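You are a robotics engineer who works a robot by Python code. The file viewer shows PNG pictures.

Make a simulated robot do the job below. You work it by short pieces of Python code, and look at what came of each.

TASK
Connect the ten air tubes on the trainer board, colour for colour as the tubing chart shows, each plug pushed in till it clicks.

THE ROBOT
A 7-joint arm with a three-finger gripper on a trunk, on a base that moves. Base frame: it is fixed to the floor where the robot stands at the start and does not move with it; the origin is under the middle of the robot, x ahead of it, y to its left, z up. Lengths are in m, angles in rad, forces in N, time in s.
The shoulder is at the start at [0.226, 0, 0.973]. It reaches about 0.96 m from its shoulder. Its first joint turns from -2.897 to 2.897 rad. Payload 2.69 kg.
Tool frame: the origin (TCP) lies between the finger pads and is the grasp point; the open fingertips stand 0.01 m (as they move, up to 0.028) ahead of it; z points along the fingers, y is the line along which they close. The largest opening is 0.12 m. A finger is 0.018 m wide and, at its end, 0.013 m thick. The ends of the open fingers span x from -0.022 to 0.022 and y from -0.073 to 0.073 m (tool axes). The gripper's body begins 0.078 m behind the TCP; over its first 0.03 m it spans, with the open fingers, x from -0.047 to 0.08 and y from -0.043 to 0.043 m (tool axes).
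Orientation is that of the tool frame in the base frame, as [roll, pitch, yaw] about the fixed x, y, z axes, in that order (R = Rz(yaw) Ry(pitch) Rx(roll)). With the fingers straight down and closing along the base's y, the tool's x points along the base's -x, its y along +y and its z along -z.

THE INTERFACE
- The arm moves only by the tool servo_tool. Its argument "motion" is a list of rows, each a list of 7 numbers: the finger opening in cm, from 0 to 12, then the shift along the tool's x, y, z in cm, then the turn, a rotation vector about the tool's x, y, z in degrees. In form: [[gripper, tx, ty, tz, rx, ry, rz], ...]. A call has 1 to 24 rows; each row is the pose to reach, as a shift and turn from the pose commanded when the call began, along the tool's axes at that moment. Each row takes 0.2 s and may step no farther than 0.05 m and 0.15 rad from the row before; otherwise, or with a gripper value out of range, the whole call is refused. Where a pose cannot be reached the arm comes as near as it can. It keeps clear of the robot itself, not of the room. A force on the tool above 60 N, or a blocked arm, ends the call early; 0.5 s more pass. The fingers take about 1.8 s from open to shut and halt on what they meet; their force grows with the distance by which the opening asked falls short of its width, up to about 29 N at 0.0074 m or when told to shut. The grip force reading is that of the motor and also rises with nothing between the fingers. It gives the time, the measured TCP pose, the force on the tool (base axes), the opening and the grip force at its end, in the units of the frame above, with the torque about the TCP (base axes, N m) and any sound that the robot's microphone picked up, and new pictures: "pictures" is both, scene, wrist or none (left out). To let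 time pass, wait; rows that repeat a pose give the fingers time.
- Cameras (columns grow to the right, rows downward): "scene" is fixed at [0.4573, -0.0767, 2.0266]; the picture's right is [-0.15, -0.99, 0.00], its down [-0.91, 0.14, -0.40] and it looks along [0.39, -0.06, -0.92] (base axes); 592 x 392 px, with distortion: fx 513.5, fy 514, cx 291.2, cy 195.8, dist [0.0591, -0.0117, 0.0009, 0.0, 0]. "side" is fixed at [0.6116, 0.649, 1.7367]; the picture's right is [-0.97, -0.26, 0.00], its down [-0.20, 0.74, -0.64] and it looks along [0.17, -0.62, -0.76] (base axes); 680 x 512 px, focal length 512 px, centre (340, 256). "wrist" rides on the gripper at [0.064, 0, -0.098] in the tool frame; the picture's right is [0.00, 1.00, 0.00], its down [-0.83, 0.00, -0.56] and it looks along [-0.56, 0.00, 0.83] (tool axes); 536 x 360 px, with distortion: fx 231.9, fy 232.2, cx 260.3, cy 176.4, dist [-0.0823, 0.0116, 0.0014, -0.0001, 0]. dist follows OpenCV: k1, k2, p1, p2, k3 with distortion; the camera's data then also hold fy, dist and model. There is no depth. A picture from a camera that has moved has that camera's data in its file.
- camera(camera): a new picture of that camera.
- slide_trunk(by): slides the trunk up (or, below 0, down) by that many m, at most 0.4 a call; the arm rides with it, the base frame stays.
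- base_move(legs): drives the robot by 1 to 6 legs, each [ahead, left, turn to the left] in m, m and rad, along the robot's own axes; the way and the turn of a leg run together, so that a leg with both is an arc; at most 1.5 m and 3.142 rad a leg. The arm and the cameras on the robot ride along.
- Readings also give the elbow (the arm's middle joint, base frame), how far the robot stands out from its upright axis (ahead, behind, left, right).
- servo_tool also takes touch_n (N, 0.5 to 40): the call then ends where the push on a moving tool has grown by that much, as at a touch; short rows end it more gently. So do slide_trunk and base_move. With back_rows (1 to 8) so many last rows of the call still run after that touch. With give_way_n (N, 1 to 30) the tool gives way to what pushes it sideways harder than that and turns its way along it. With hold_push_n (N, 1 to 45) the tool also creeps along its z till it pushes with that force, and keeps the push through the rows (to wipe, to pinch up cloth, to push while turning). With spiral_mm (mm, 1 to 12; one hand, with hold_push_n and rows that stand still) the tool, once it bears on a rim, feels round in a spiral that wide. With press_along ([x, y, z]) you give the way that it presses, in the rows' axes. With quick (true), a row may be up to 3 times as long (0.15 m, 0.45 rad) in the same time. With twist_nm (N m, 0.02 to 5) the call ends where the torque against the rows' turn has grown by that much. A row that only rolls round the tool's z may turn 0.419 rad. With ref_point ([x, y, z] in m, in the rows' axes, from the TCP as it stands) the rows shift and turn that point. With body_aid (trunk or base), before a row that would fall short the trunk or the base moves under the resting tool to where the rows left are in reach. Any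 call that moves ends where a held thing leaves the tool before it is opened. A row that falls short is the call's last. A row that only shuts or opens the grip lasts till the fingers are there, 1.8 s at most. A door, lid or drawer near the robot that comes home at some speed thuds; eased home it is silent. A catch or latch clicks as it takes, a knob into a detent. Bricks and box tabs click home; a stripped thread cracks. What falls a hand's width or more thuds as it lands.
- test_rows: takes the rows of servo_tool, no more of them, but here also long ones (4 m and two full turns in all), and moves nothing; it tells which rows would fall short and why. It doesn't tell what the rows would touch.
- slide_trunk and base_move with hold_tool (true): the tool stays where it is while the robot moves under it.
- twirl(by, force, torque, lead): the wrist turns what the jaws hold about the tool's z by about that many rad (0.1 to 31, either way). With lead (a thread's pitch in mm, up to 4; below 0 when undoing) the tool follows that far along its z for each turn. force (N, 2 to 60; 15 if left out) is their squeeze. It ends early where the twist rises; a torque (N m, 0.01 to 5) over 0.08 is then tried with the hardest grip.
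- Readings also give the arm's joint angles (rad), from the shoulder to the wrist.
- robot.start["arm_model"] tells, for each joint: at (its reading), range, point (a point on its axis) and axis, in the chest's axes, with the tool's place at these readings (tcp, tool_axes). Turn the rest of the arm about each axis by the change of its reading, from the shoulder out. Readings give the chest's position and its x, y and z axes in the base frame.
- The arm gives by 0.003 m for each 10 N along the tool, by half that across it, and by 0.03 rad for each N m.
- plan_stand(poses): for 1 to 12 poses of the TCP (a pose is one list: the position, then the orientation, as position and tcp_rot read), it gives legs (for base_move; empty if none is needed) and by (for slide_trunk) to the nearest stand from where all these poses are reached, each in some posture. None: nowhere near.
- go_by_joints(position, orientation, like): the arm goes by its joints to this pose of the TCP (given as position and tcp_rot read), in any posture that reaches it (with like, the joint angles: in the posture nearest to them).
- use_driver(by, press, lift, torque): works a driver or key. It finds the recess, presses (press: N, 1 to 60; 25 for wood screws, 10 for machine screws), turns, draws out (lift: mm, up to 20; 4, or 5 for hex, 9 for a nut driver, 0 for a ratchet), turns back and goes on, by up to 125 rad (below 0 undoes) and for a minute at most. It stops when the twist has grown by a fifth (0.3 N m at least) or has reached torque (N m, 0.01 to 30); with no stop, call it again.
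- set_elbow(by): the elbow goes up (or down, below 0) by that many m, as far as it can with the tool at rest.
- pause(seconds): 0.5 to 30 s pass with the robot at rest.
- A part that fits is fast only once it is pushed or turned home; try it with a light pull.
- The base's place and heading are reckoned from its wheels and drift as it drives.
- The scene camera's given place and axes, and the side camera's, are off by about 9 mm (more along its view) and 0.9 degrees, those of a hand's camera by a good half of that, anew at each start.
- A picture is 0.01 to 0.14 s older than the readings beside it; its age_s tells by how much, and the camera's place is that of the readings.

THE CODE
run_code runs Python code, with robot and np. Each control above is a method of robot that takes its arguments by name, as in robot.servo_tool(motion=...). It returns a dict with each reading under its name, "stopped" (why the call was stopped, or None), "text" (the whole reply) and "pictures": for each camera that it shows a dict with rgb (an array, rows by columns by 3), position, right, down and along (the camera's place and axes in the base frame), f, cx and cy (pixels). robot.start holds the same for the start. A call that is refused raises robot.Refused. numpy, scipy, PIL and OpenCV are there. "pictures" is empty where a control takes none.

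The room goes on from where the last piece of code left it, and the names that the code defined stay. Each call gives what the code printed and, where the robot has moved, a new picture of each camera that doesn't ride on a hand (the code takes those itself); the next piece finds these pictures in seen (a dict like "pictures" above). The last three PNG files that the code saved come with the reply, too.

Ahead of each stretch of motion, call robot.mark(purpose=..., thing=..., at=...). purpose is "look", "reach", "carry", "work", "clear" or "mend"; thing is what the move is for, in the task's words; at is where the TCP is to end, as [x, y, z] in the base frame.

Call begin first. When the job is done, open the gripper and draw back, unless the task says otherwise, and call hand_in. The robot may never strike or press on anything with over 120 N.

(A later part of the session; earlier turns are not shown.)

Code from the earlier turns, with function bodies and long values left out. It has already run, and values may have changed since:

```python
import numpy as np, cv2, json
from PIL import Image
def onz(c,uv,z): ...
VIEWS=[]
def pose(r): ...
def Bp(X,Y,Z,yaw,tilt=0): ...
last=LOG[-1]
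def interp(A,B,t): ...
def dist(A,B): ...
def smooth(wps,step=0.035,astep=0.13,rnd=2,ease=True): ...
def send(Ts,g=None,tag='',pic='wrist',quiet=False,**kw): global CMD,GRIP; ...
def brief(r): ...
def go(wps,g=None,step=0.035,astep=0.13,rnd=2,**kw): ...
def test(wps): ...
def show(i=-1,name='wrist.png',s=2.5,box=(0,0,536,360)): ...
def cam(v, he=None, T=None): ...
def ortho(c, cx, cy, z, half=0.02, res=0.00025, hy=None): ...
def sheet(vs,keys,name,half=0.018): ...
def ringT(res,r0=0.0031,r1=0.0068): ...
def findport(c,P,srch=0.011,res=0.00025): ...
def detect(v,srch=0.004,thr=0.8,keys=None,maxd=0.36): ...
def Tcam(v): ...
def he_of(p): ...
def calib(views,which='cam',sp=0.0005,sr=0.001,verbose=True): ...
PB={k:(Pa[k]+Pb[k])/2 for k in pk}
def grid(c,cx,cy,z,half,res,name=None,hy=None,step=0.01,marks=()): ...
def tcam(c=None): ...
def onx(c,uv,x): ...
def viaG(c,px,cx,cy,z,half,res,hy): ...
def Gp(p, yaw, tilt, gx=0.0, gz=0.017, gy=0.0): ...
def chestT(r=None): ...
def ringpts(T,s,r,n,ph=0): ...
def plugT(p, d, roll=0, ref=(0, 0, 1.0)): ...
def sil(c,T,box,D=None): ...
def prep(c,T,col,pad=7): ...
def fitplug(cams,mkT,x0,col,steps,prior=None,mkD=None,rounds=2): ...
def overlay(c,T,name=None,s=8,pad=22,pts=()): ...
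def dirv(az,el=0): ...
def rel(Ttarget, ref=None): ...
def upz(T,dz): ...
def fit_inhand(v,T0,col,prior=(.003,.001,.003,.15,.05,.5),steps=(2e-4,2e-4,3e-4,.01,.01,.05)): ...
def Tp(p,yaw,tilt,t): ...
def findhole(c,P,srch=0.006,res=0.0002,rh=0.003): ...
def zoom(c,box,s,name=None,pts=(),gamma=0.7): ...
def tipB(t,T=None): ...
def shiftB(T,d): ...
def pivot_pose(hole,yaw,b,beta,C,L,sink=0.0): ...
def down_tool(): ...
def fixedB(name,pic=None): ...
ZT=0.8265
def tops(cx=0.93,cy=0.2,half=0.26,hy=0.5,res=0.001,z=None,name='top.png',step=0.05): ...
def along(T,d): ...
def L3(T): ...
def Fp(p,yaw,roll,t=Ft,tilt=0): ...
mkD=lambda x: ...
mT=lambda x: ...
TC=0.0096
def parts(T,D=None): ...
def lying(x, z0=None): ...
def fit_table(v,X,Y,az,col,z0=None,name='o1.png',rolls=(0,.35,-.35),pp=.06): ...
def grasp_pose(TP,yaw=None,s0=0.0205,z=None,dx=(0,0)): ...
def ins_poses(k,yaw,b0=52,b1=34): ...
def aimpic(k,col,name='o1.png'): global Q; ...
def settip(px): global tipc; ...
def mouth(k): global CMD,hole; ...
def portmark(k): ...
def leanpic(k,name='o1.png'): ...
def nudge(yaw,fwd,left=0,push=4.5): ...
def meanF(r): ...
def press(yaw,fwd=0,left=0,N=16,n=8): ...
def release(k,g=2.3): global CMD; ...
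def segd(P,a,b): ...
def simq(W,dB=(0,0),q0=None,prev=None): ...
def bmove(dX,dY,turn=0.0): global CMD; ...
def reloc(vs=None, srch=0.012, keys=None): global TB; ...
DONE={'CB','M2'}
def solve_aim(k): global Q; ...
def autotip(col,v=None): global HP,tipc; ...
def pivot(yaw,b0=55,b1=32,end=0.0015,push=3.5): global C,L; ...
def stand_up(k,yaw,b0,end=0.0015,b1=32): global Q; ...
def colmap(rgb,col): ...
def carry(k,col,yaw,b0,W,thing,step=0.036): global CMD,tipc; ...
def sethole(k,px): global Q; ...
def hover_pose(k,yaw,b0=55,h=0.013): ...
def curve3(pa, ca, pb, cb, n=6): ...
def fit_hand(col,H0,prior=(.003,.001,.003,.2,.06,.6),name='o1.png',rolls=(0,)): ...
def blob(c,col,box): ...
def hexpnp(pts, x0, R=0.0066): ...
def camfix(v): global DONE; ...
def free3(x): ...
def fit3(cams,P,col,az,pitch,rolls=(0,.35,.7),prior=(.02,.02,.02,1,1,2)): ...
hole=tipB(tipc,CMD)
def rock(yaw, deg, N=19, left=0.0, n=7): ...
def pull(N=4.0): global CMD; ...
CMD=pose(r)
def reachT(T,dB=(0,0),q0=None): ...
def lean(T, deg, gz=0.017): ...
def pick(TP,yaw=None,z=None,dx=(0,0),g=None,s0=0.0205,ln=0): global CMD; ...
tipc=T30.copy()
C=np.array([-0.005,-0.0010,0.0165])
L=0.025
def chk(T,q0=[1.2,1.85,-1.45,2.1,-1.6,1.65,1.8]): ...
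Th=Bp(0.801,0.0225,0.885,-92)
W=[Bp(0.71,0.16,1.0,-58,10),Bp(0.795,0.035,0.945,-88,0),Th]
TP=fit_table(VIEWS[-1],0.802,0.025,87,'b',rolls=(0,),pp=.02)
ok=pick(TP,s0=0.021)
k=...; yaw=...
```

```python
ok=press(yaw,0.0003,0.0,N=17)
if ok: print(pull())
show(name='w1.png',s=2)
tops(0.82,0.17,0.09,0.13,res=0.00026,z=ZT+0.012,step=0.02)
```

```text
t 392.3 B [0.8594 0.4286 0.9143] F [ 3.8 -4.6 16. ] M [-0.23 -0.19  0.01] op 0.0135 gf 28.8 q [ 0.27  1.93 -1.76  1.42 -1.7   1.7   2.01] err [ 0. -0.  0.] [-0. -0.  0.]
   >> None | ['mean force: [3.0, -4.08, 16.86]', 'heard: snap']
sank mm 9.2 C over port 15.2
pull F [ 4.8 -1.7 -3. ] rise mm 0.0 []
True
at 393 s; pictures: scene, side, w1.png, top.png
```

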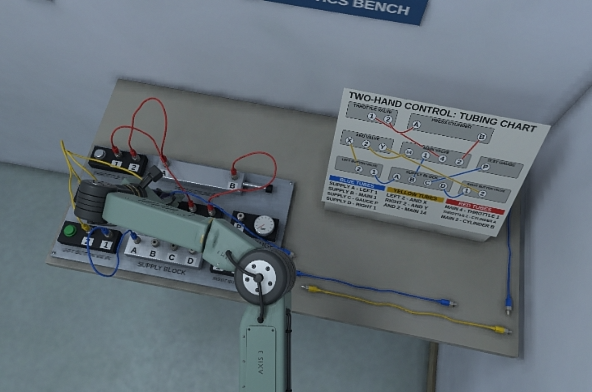

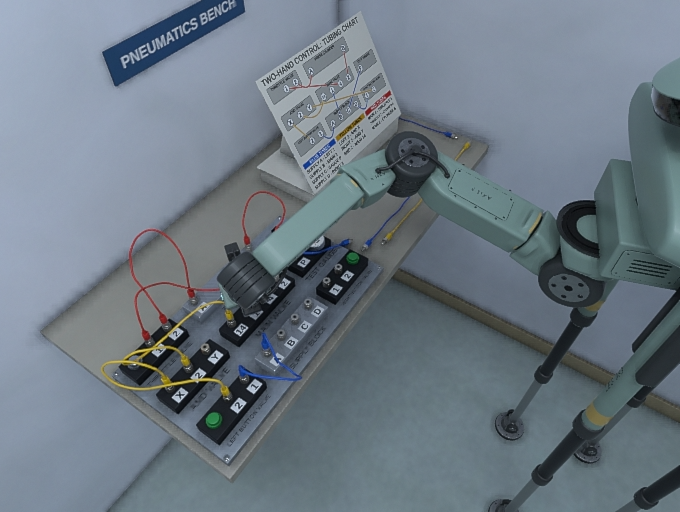

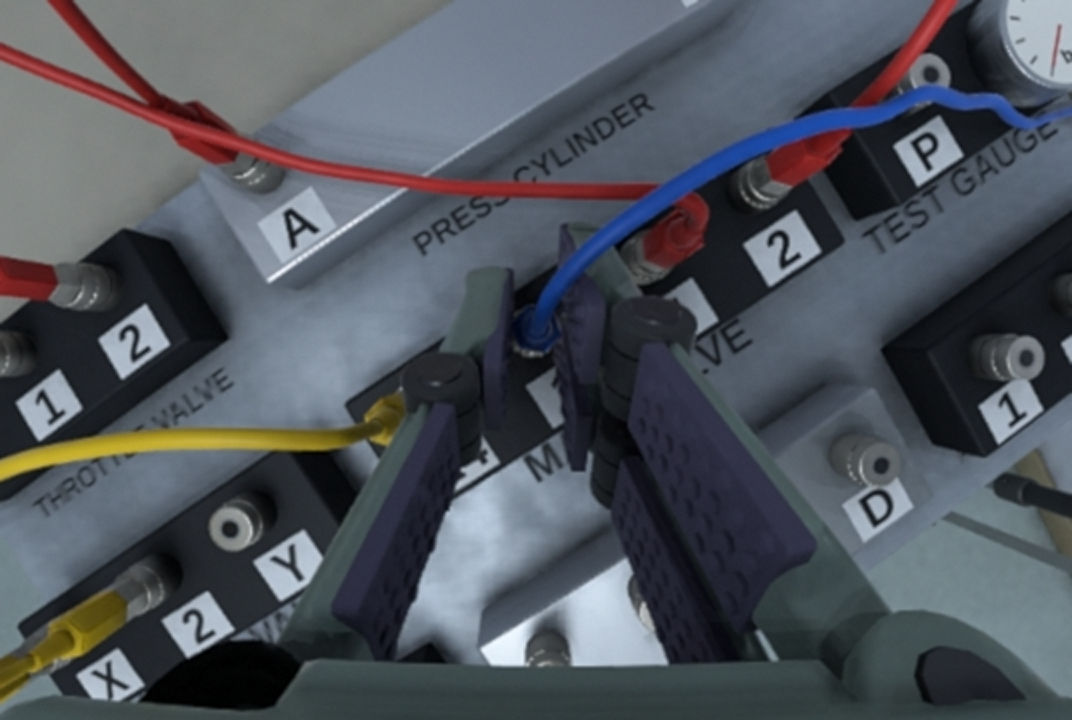

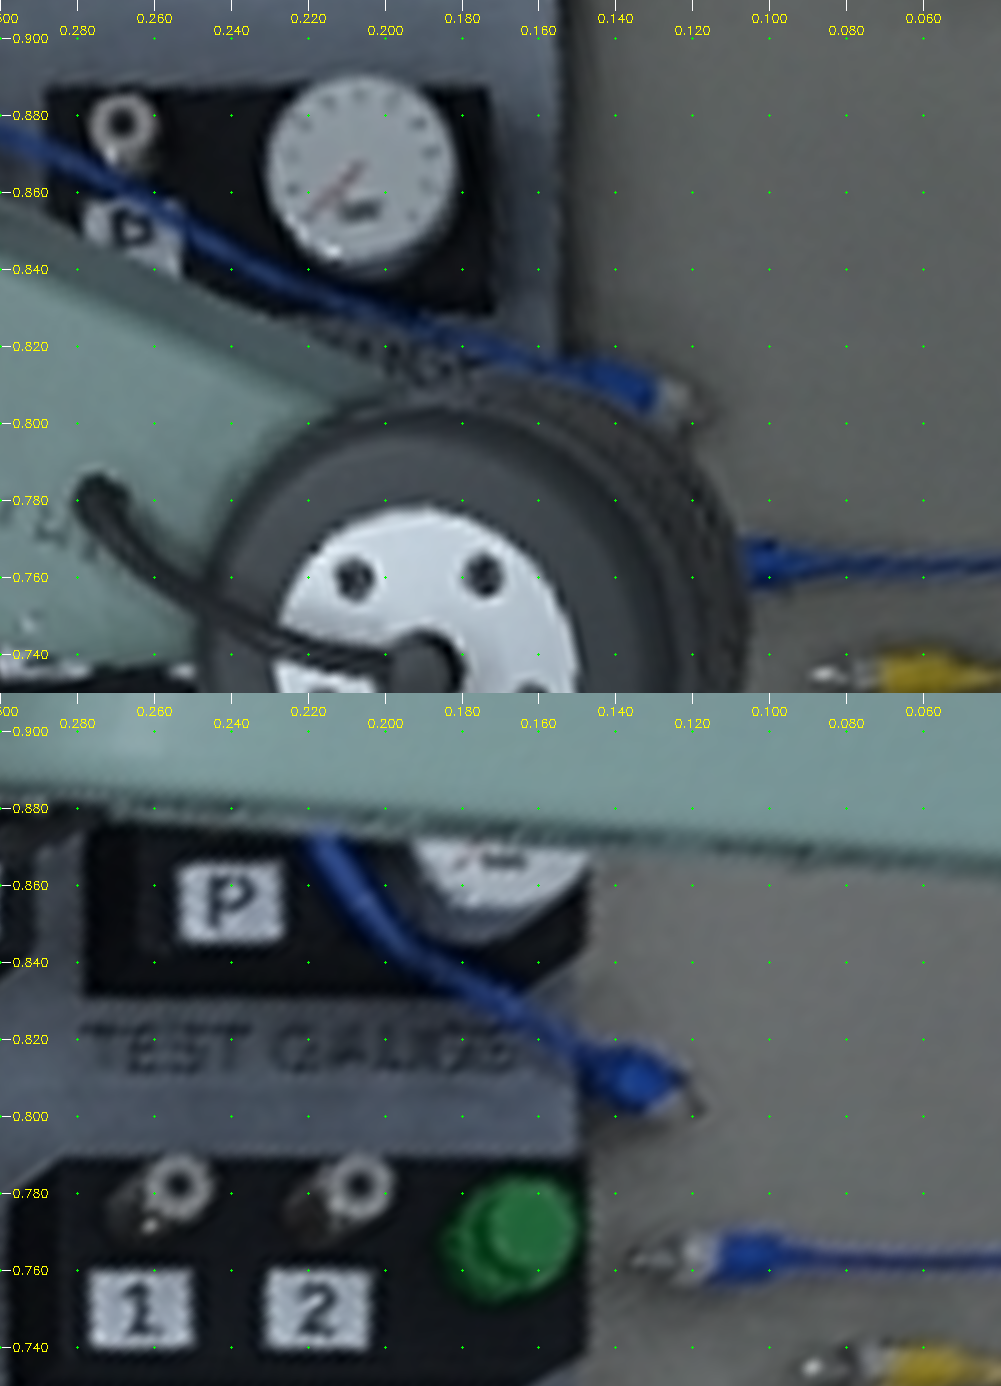

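```python
DONE.add(k); release(k)
Th=Gp([0.8085,0.137,0.880],72,10,gx=-0.005,gz=0.0165)
W=[along(CMD,[-0.012,0,-.05]),Bp(0.79,0.42,1.02,-20,20),Bp(0.77,0.25,1.03,25,8),Bp(0.80,0.145,0.96,66,8),Th]
simq(W); test(W)
robot.mark(purpose='reach',thing='blue tube, free plug',at=L3(Bp(0.809,0.14,0.86,72)))
go(W,g=2.1,step=0.042,astep=0.145,tag='hover'); show(name='w1.png',s=2)
def rest3(x,z0=ZT):
    # x: body X,Y, azimuth, pitch, roll ; the tip (or the collar's rim) rests on z0
    d=dirv(x[2],-x[3]); p=max(x[3],0); z=z0+max(0.0025+(0.016+TC)*np.sin(p),0.0062*np.cos(p)+0.016*np.sin(p))
    return plugT(np.array([x[0],x[1],z])+0.016*d,d,x[4])
def fit_rest(cams,X,Y,az,col,pitches=(15,30),rolls=(0,.5),z0=ZT):
    x,e=min([fitplug(cams,lambda x:rest3(x,z0),[X,Y,np.radians(az),np.radians(p),r0],col,[2e-4,2e-4,.01,.02,.06],prior=[.02,.02,1,1,2]) for p in pitches for r0 in rolls],key=lambda b:b[1]); T=rest3(x,z0)
    print('body',np.round(T[:3,3]-0.016*T[:3,2],4),'az,pitch,roll',np.round(np.degrees(x[2:]),1),'e',round(e,3)); overlay(cams[0],T,'o1.png'); return T,x
TP,x=fit_rest([cam(VIEWS[-1])],0.811,0.135,-108,'b')
```

```text
[ 0.23  1.96 -1.69  1.42 -1.66  1.79  2.03] 0.0 elbow [0.66 0.16 1.15] wrist [0.73 0.52 1.15] chart gap 0.298
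[ 0.43  2.   -1.42  1.54 -1.48  1.81  1.8 ] 0.0 elbow [0.66 0.1  1.17] wrist [0.71 0.45 1.24] chart gap 0.313
[ 1.    1.93 -1.19  1.84 -1.22  1.73  0.84] 0.0 elbow [ 0.62 -0.09  1.16] wrist [0.74 0.24 1.26] chart gap 0.273
[ 1.26  1.82 -1.29  1.87 -1.23  1.61 -0.14] 0.0 elbow [ 0.57 -0.17  1.12] wrist [0.79 0.12 1.19] chart gap 0.166
[ 1.29  1.73 -1.4   1.91 -1.31  1.51 -0.27] 0.0 elbow [ 0.57 -0.18  1.08] wrist [0.8  0.1  1.13] chart gap 0.124
every row is in reach
t 397.7 B [0.8112 0.139  0.8981] F [ 0.7  0.  -0.4] M [ 0.02  0.02 -0.01] op 0.0214 gf 0.0 q [ 1.25  1.61 -1.31  1.9  -1.41  1.64 -0.25] err [ 0.9  1.9 -0.8] [ 0.06 -0.15 -0.15]
body [0.8119 0.1349 0.836 ] az,pitch,roll [-101.5   12.5   -0.8] e 0.019
at 398 s; pictures: scene, side, w1.png, o1.png
```

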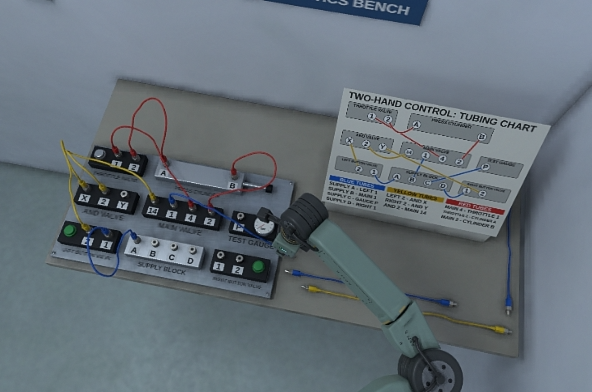

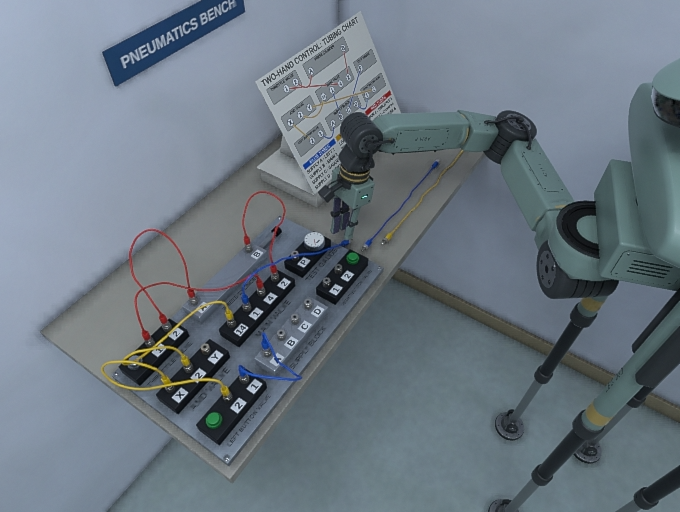

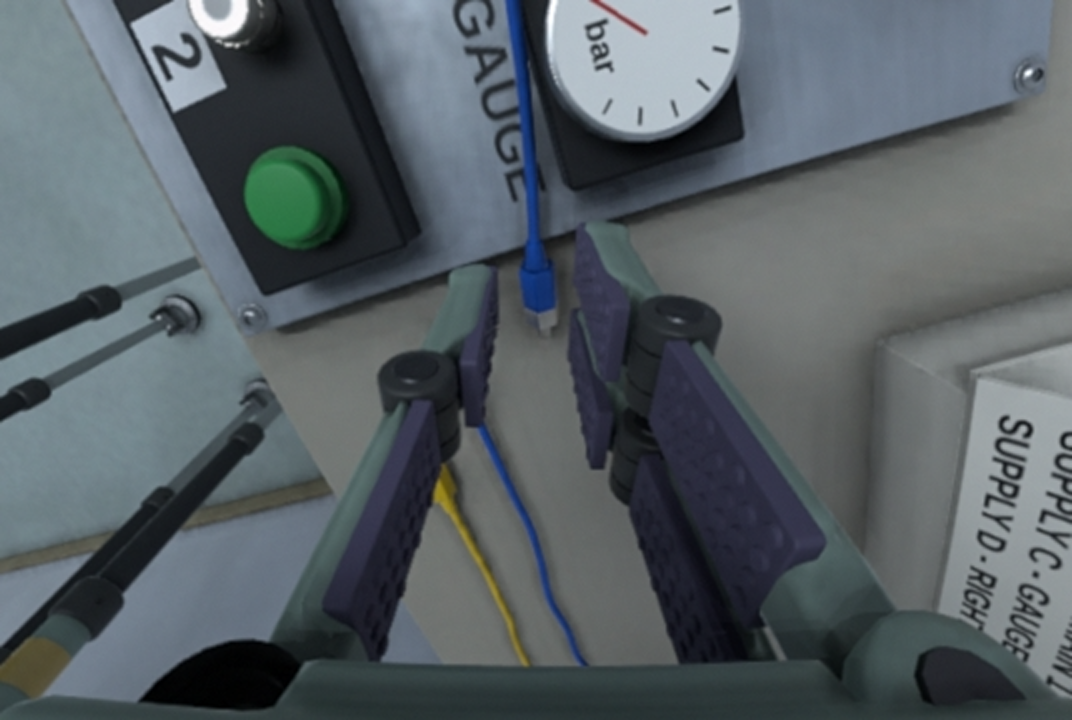

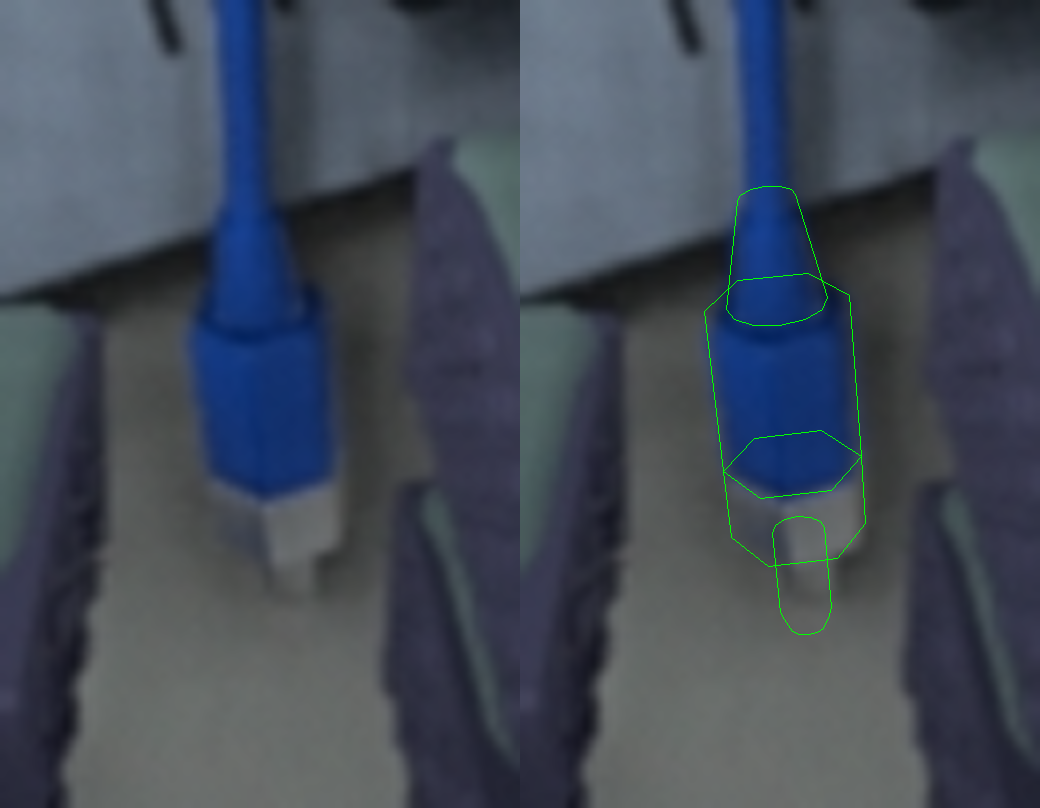

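```python
c=cam(VIEWS[-1]); ims=[]
for p in (18,24,30):
    x,e=fitplug([c],rest3,[0.812,0.137,np.radians(-101.5),np.radians(p),0.45],'b',[2e-4,2e-4,.01,.02,.06],prior=[.02,.02,1,.001,.01]); T=rest3(x)
    print(p,np.round(T[:3,3]-0.016*T[:3,2],4),np.round(np.degrees(x[2:]),1),round(e,4)); im=overlay(c,T,pad=12); ims.append(im[:620,im.shape[1]//2:])
Image.fromarray(np.hstack([zoom(c,(250,105,290,182),8)[:600]]+[i[:600] for i in ims])).save('o1.png')
```

```text
18 [0.8119 0.1353 0.8373] [-102.    18.    23.8] 0.0376
24 [0.812  0.1359 0.8394] [-102.1   24.    25.2] 0.0354
30 [0.812  0.1365 0.8418] [-102.2   30.    25.4] 0.0378
Traceback (most recent call last):
  File "code136", line 5, in <module>
    Image.fromarray(np.hstack([zoom(c,(250,105,290,182),8)[:600]]+[i[:600] for i in ims])).save('o1.png')
                    ~~~~~~~~~^^^^^^^^^^^^^^^^^^^^^^^^^^^^^^^^^^^^^^^^^^^^^^^^^^^^^^^^^^^^
ValueError: all the input array dimensions except for the concatenation axis must match exactly, but along dimension 0, the array at index 0 has size 600 and the array at index 3 has size 584
at 398 s; pictures: none, as the robot has not moved
```

```python
Image.fromarray(np.hstack([zoom(c,(250,105,290,182),8)[:580]]+[i[:580] for i in ims])).resize((1800,int(580*1800/(320+sum(i.shape[1] for i in ims)))),Image.BICUBIC).save('o1.png')
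```

```text
at 398 s; pictures: o1.png
```

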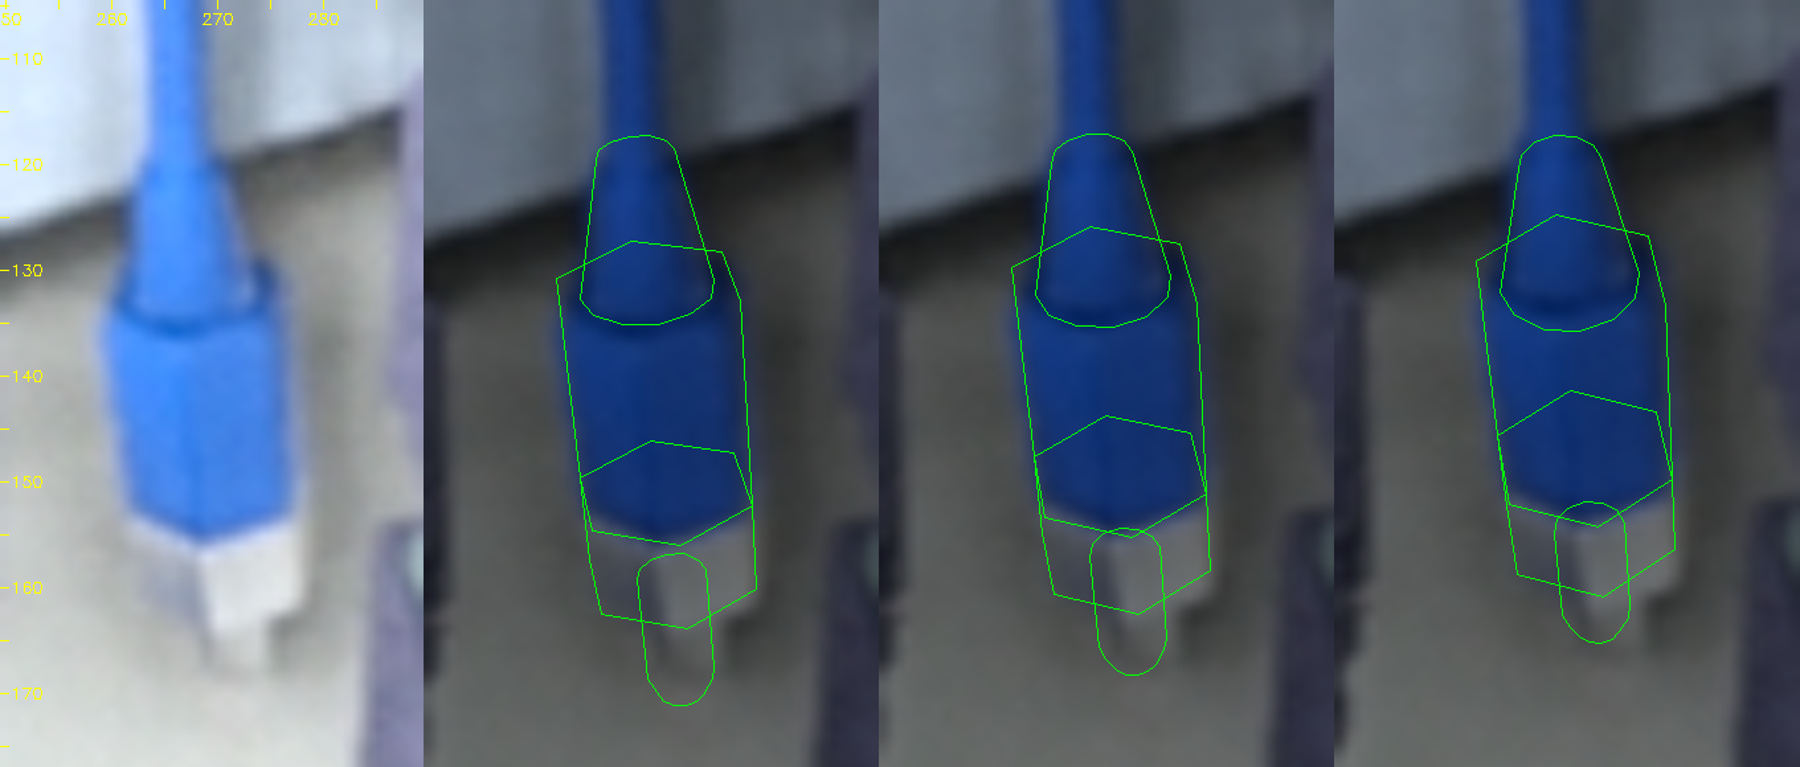

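```python
Tg=rel(Gp([0.8120,0.1352,0.8392],78,20,gx=-0.0052,gz=0.0163,gy=-0.0005))
T0=CMD
Ts=[upz(interp(upz(T0,Tg[2,3]-T0[2,3]),Tg,t),d) for t,d in [(.5,.034),(1,.024),(1,.014),(1,.007),(1,.003),(1,.001),(1,0)]]
r=send(Ts,g=2.0,touch_n=2.5,tag='down'); print(r['stopped'],(pose(r)[2,3]-Tg[2,3])*1000)
show(name='w1.png',s=5,box=(200,90,340,230))
if (pose(r)[2,3]-Tg[2,3])<0.003:
    r=send([CMD],g=0.85,tag='grip'); show(name='w2.png',s=5,box=(200,90,340,230))
```

```text
t 400.1 B [0.811  0.1334 0.86  ] F [0.9 0.2 0.4] M [ 0.02  0.04 -0.01] op 0.0203 gf 0.0 q [ 1.36  1.45 -1.32  1.95 -1.45  1.52 -0.43] err [-0. -0.  0.] [-0.  0.  0.]
   >> stopped in row 6: the force on the tool changed by as much as was asked; the commanded pose now lies on the row's line, as far along as the tool got | ["stopped in row 6: the force on the tool changed by as much as was asked; the commanded pose now lies on the row's line, as far along as the tool got"]
stopped in row 6: the force on the tool changed by as much as was asked; the commanded pose now lies on the row's line, as far along as the tool got 4.695568441707931
at 400 s; pictures: scene, side, w1.png
```

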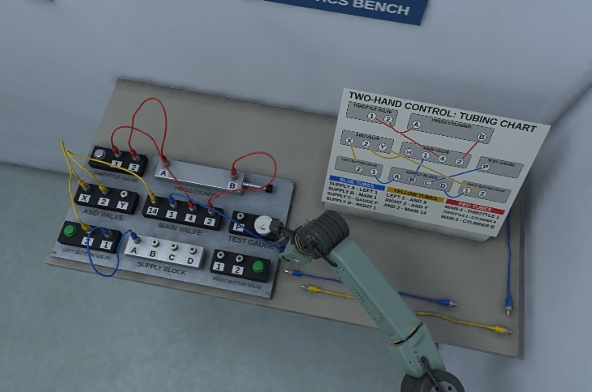

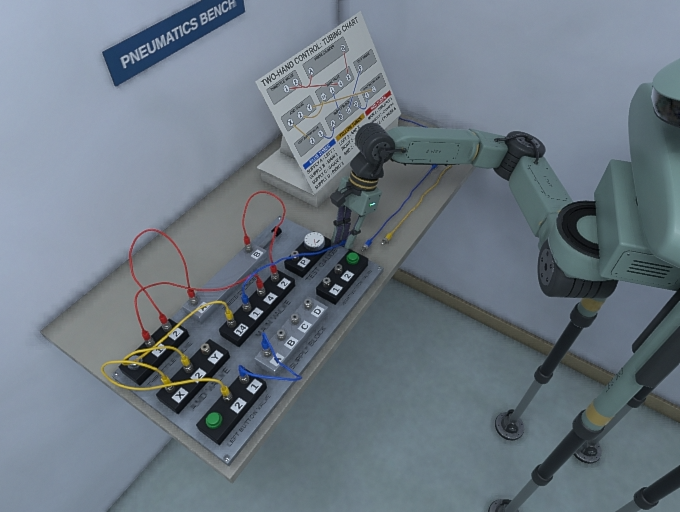

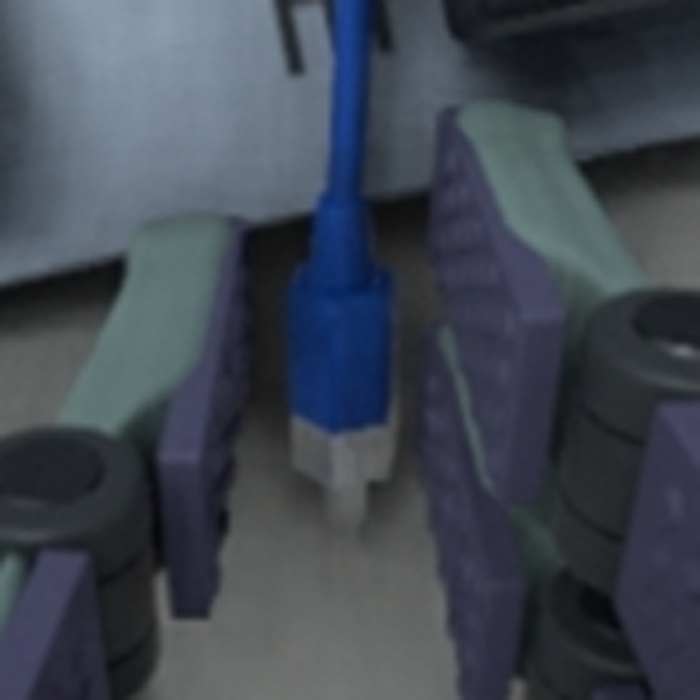

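```python
T0=CMD; z0=pose(last)[2,3]
r=send([upz(T0,-d) for d in [.001,.002,.003,.0037,.0037]],touch_n=3.5,tag='down'); print(r['stopped'],(pose(r)[2,3]-z0)*1000)
show(name='w1.png',s=5,box=(200,90,340,230))
```

```text
t 401.3 B [0.8109 0.1334 0.86  ] F [-0.7 -0.5  1. ] M [-0.01 -0.01  0.03] op 0.0203 gf 0.0 q [ 1.36  1.45 -1.32  1.95 -1.44  1.52 -0.43] err [-0.  0.  0.] [0. 0. 0.]
   >> stopped in row 4: the force on the tool changed by as much as was asked; the commanded pose now lies on the row's line, as far along as the tool got | ["stopped in row 4: the force on the tool changed by as much as was asked; the commanded pose now lies on the row's line, as far along as the tool got"]
stopped in row 4: the force on the tool changed by as much as was asked; the commanded pose now lies on the row's line, as far along as the tool got 0.0
at 401 s; pictures: scene, side, w1.png
```

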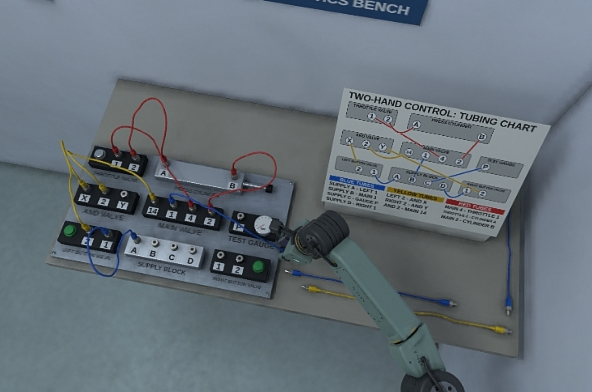

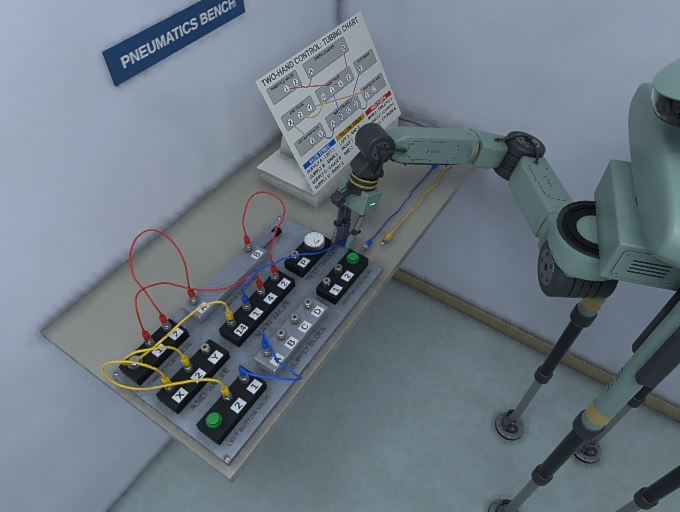

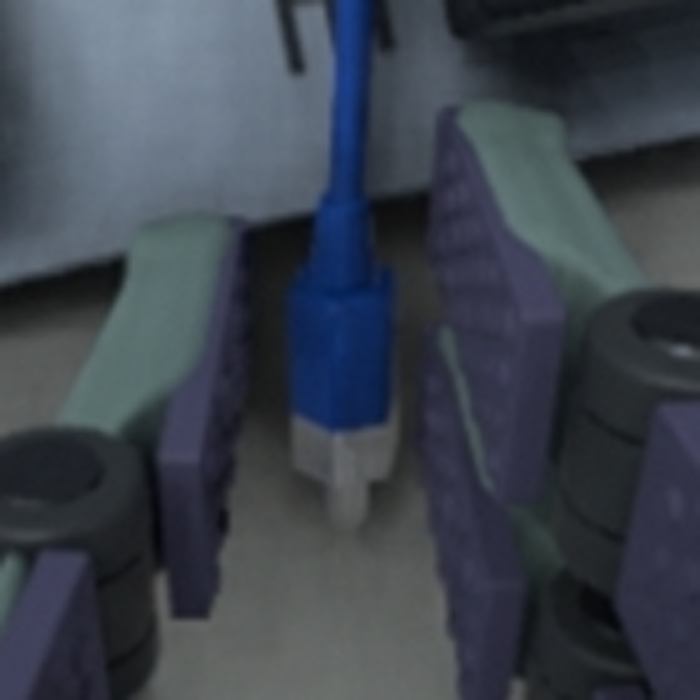

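```python
r=send([CMD],g=0.85,tag='grip')
zoom(VIEWS[-1]['c'],(240,120,296,210),10,'o2.png')
H0=plugT(np.array([-0.005,0,0.0195])+0.016*dirv(np.pi,0.07),dirv(np.pi,0.07),0)
HP=fit_hand('b',H0,prior=(.003,.001,.0015,.1,.06,.6),rolls=(0,.5))
```

```text
t 401.8 B [0.8109 0.1334 0.86  ] F [ 0.7  0.1 -0.2] M [ 0.01 -0.02 -0.01] op 0.0123 gf 10.9 q [ 1.36  1.45 -1.32  1.95 -1.44  1.52 -0.43] err [-0.  0.  0.] [0. 0. 0.]
   >> None | ['mean force: [-0.44, -0.09, 0.37]']
body [-5.5 -0.3 19.7] pitch,slant,roll [ 2.   1.7 10.1] tip [-31.1  -1.   20.6] e 0.015
at 402 s; pictures: scene, side, o2.png, o1.png
```

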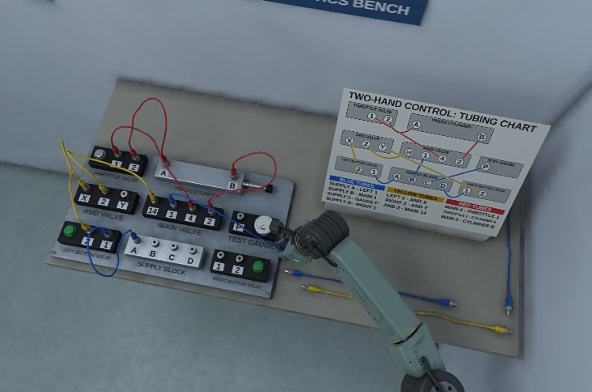

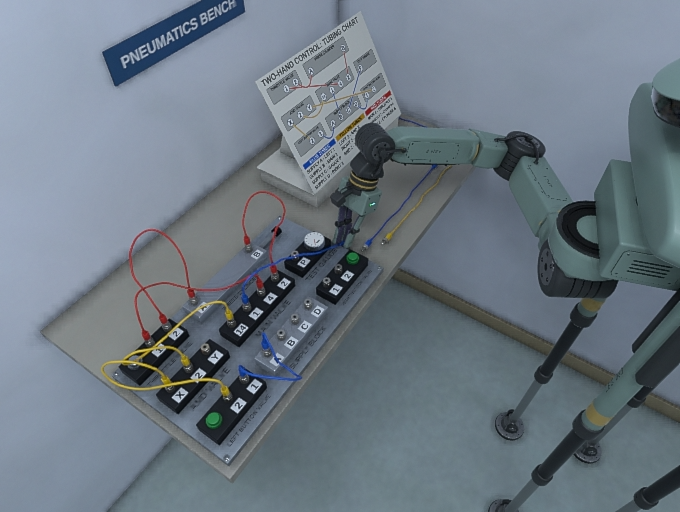

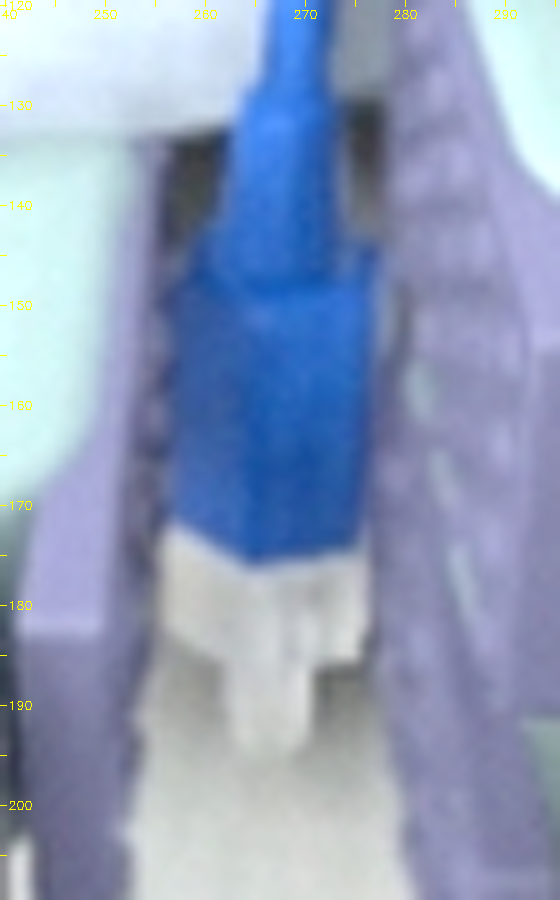

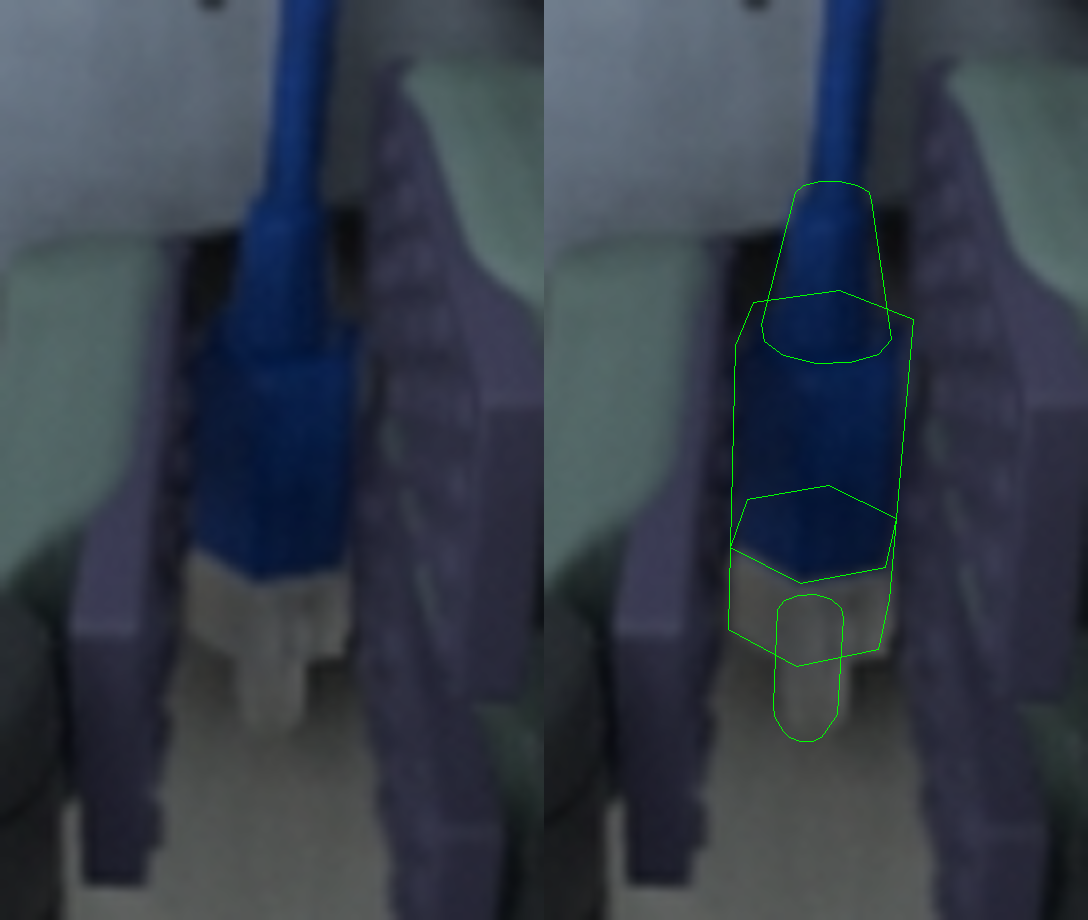

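```python
CZ=0.0165
def pivot(yaw,b0=55,b1=32,end=0.0015,push=3.5):
    global C,L
    C=np.array([-0.005,-0.0010,CZ]); L=np.hypot(C[0]-tipc[0],tipc[2]-C[2]); a0=np.degrees(np.arctan2(tipc[2]-C[2],C[0]-tipc[0])); be=np.degrees(np.arccos(end/L)); Ts=[]
    for t in [0,.02,.08,.18,.31,.45,.59,.73,.86,.95,1,1,1]:
        Ct=C.copy(); Ct[1]=tipc[1]+(C[1]-tipc[1])*t
        Ts.append(pivot_pose(hole,yaw,b0+(b1-b0)*t,b0+a0+(be-b0-a0)*t,Ct,L,sink=0.0025*t))
    r=send(Ts,hold_push_n=push,press_along=down_tool(),tag='pivot',quiet=True)
    a=np.radians(yaw); f=meanF(r); print('pivot: F fwd,left,up',np.round([f[0]*np.cos(a)+f[1]*np.sin(a),-f[0]*np.sin(a)+f[1]*np.cos(a),f[2]],1),'op',r['opening'],'gf',r['finger_force'],r['stopped'],[l for l in r['text'].split('\n') if 'heard' in l])
    return r
k='SB'; yaw=14; b0=48; CZ=0.0192
tipc=np.array([-0.031,-0.0007,0.0205]); CMD=pose(last); Th=hover_pose(k,yaw,b0)
W=[Bp(0.803,0.15,0.92,78,20),Bp(0.755,0.28,0.99,52,28),Bp(0.735,0.41,0.995,22,42),upz(Th,.018),Th]
simq(W); test(W)
robot.mark(purpose='carry',thing='blue tube plug to supply port B',at=L3(Th))
go(W,step=0.034,astep=0.13,tag='hover'); show(name='w1.png',s=2); aimpic(k,'b')
```

```text
[ 1.35  1.68 -1.32  1.93 -1.24  1.44 -0.41] 0.0 elbow [ 0.55 -0.19  1.07] wrist [0.79 0.07 1.14] chart gap 0.108
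[ 1.15  1.73 -1.14  2.14 -1.43  1.41  0.5 ] 0.0 elbow [ 0.6  -0.14  1.09] wrist [0.69 0.19 1.2 ] chart gap 0.169
[ 0.7   1.84 -1.26  2.19 -1.9   1.59  1.47] 0.0 elbow [0.67 0.   1.13] wrist [0.59 0.35 1.17] chart gap 0.287
[ 0.57  1.84 -1.47  2.12 -2.12  1.59  1.67] 0.0 elbow [0.68 0.05 1.12] wrist [0.6  0.4  1.11] chart gap 0.273
[ 0.56  1.83 -1.51  2.13 -2.16  1.58  1.7 ] 0.0 elbow [0.68 0.05 1.11] wrist [0.6  0.4  1.09] chart gap 0.269
every row is in reach
t 405.0 B [0.7643 0.4415 0.9317] F [-0.4  0.4 -0.2] M [ 0.   -0.01 -0.06] op 0.0123 gf 11.3 q [ 0.56  1.88 -1.54  2.13 -2.13  1.54  1.72] err [-1.9 -1.7 -1.2] [-0.14  0.13 -0.26]
others {'AY': [-2.5, -1.2], 'GP': [-3.5, 2.1], 'SD': [-2.2, 1.2], 'R1': [-2.4, 2.4]} 
hole [-2.4  0. ] score 1.22
at 405 s; pictures: scene, side, w1.png, o1.png
```

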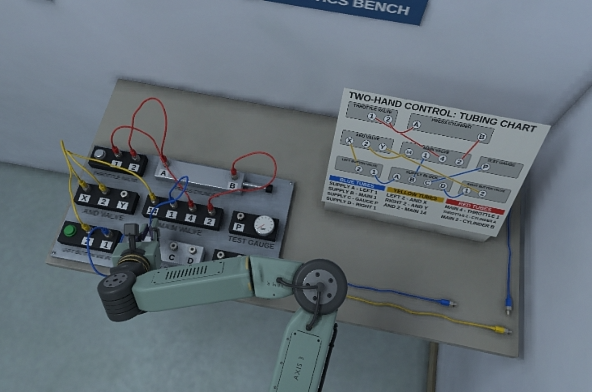

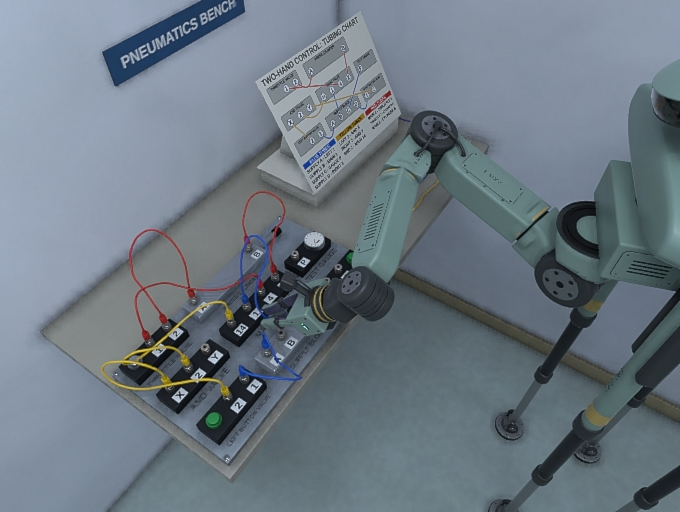

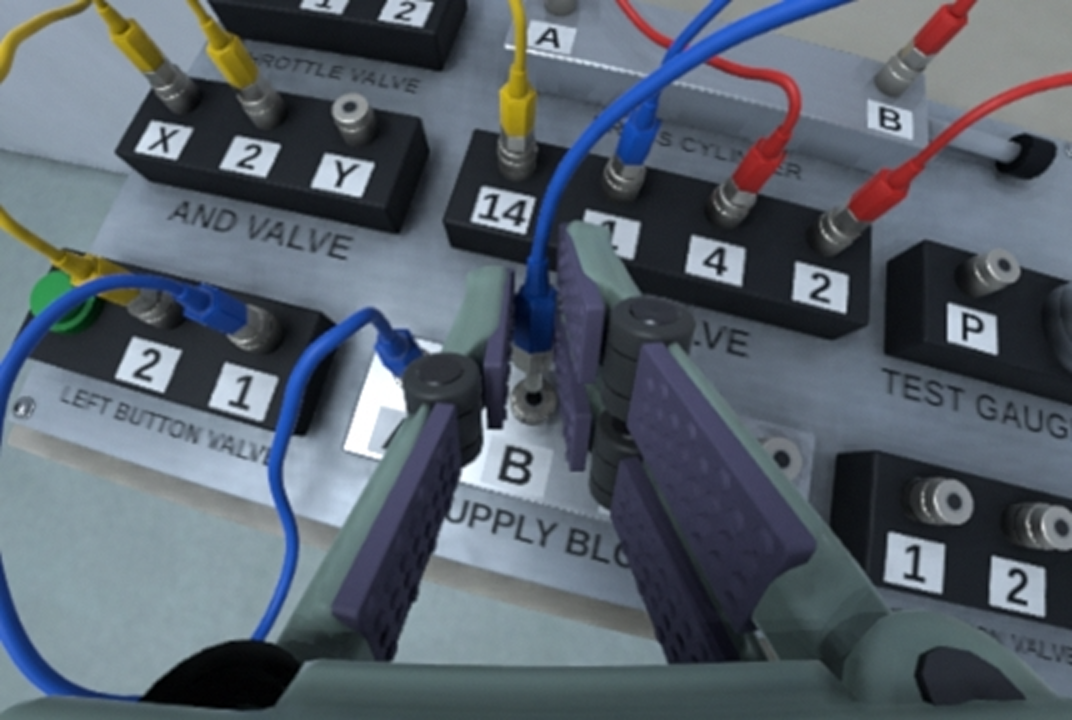

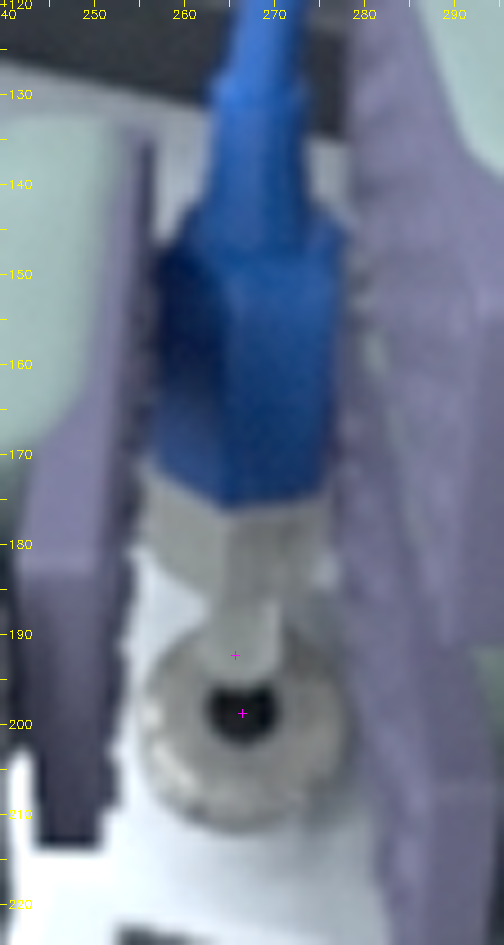

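```python
tipc=onz(tcam(),(266.5,191.5),0.0208); print(tipc)
print(stand_up(k,yaw,b0,end=0.001))
```

```text
[-0.0306 -0.0002  0.0208]
cam shift [ 2.1 -0.1  2. ] to go [ -2.2  -1.  -14.5]
mouth: stopped True tip over port top mm 4.1 F [-1.  -1.5  0.1] []
False
at 407 s; pictures: scene, side, o1.png
```

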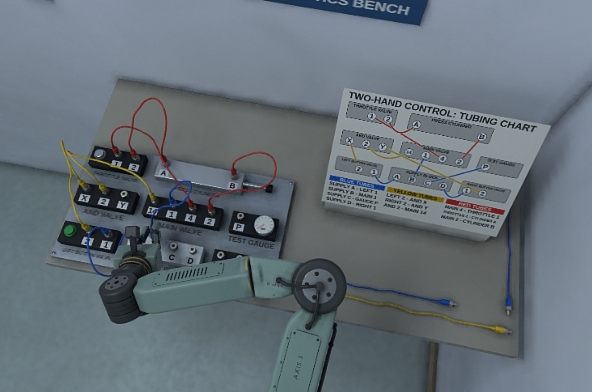

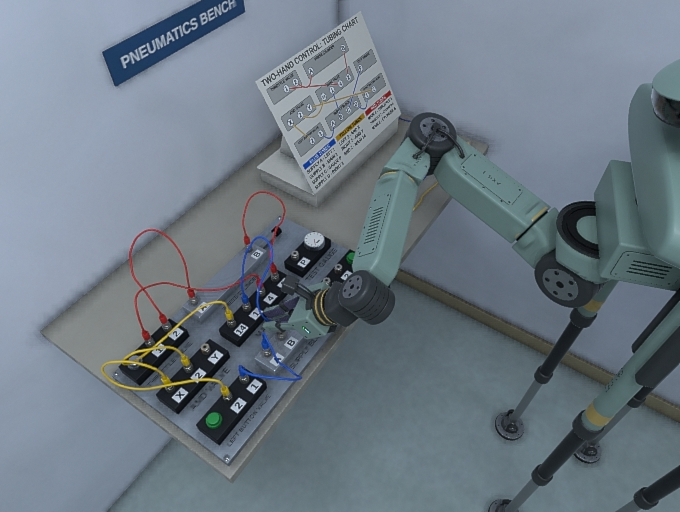

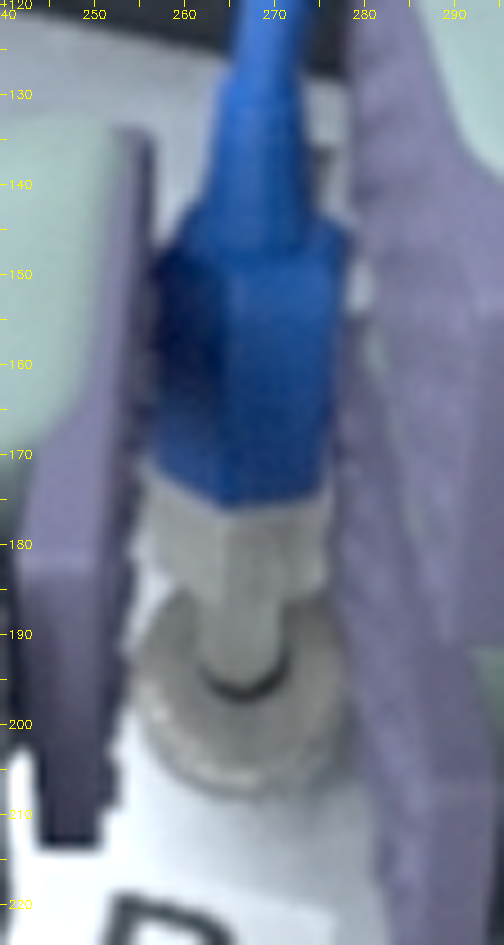

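```python
t_old=tipc.copy(); tipc=onz(tcam(),(266.5,191.5),0.0228); hole=hole+(tipB(tipc,CMD)-tipB(t_old,CMD)); CZ=0.0195; print(tipc,hole-PB[k])
pivot(yaw,b0,32,0.001); leanpic(k)
```

```text
[-0.0321 -0.0001  0.0228] [ 0.0005 -0.0013  0.0022]
pivot: F fwd,left,up [1.7 0.1 2.8] op 0.0123 gf 10.2 None []
ports ['GP', 'SD', 'R1', 'R2'] cam shift [0.3 0.  2.1]
port px, upright top px [[263.6, 160.4], [264.3, 157.8]]
at 410 s; pictures: scene, side, o1.png
```

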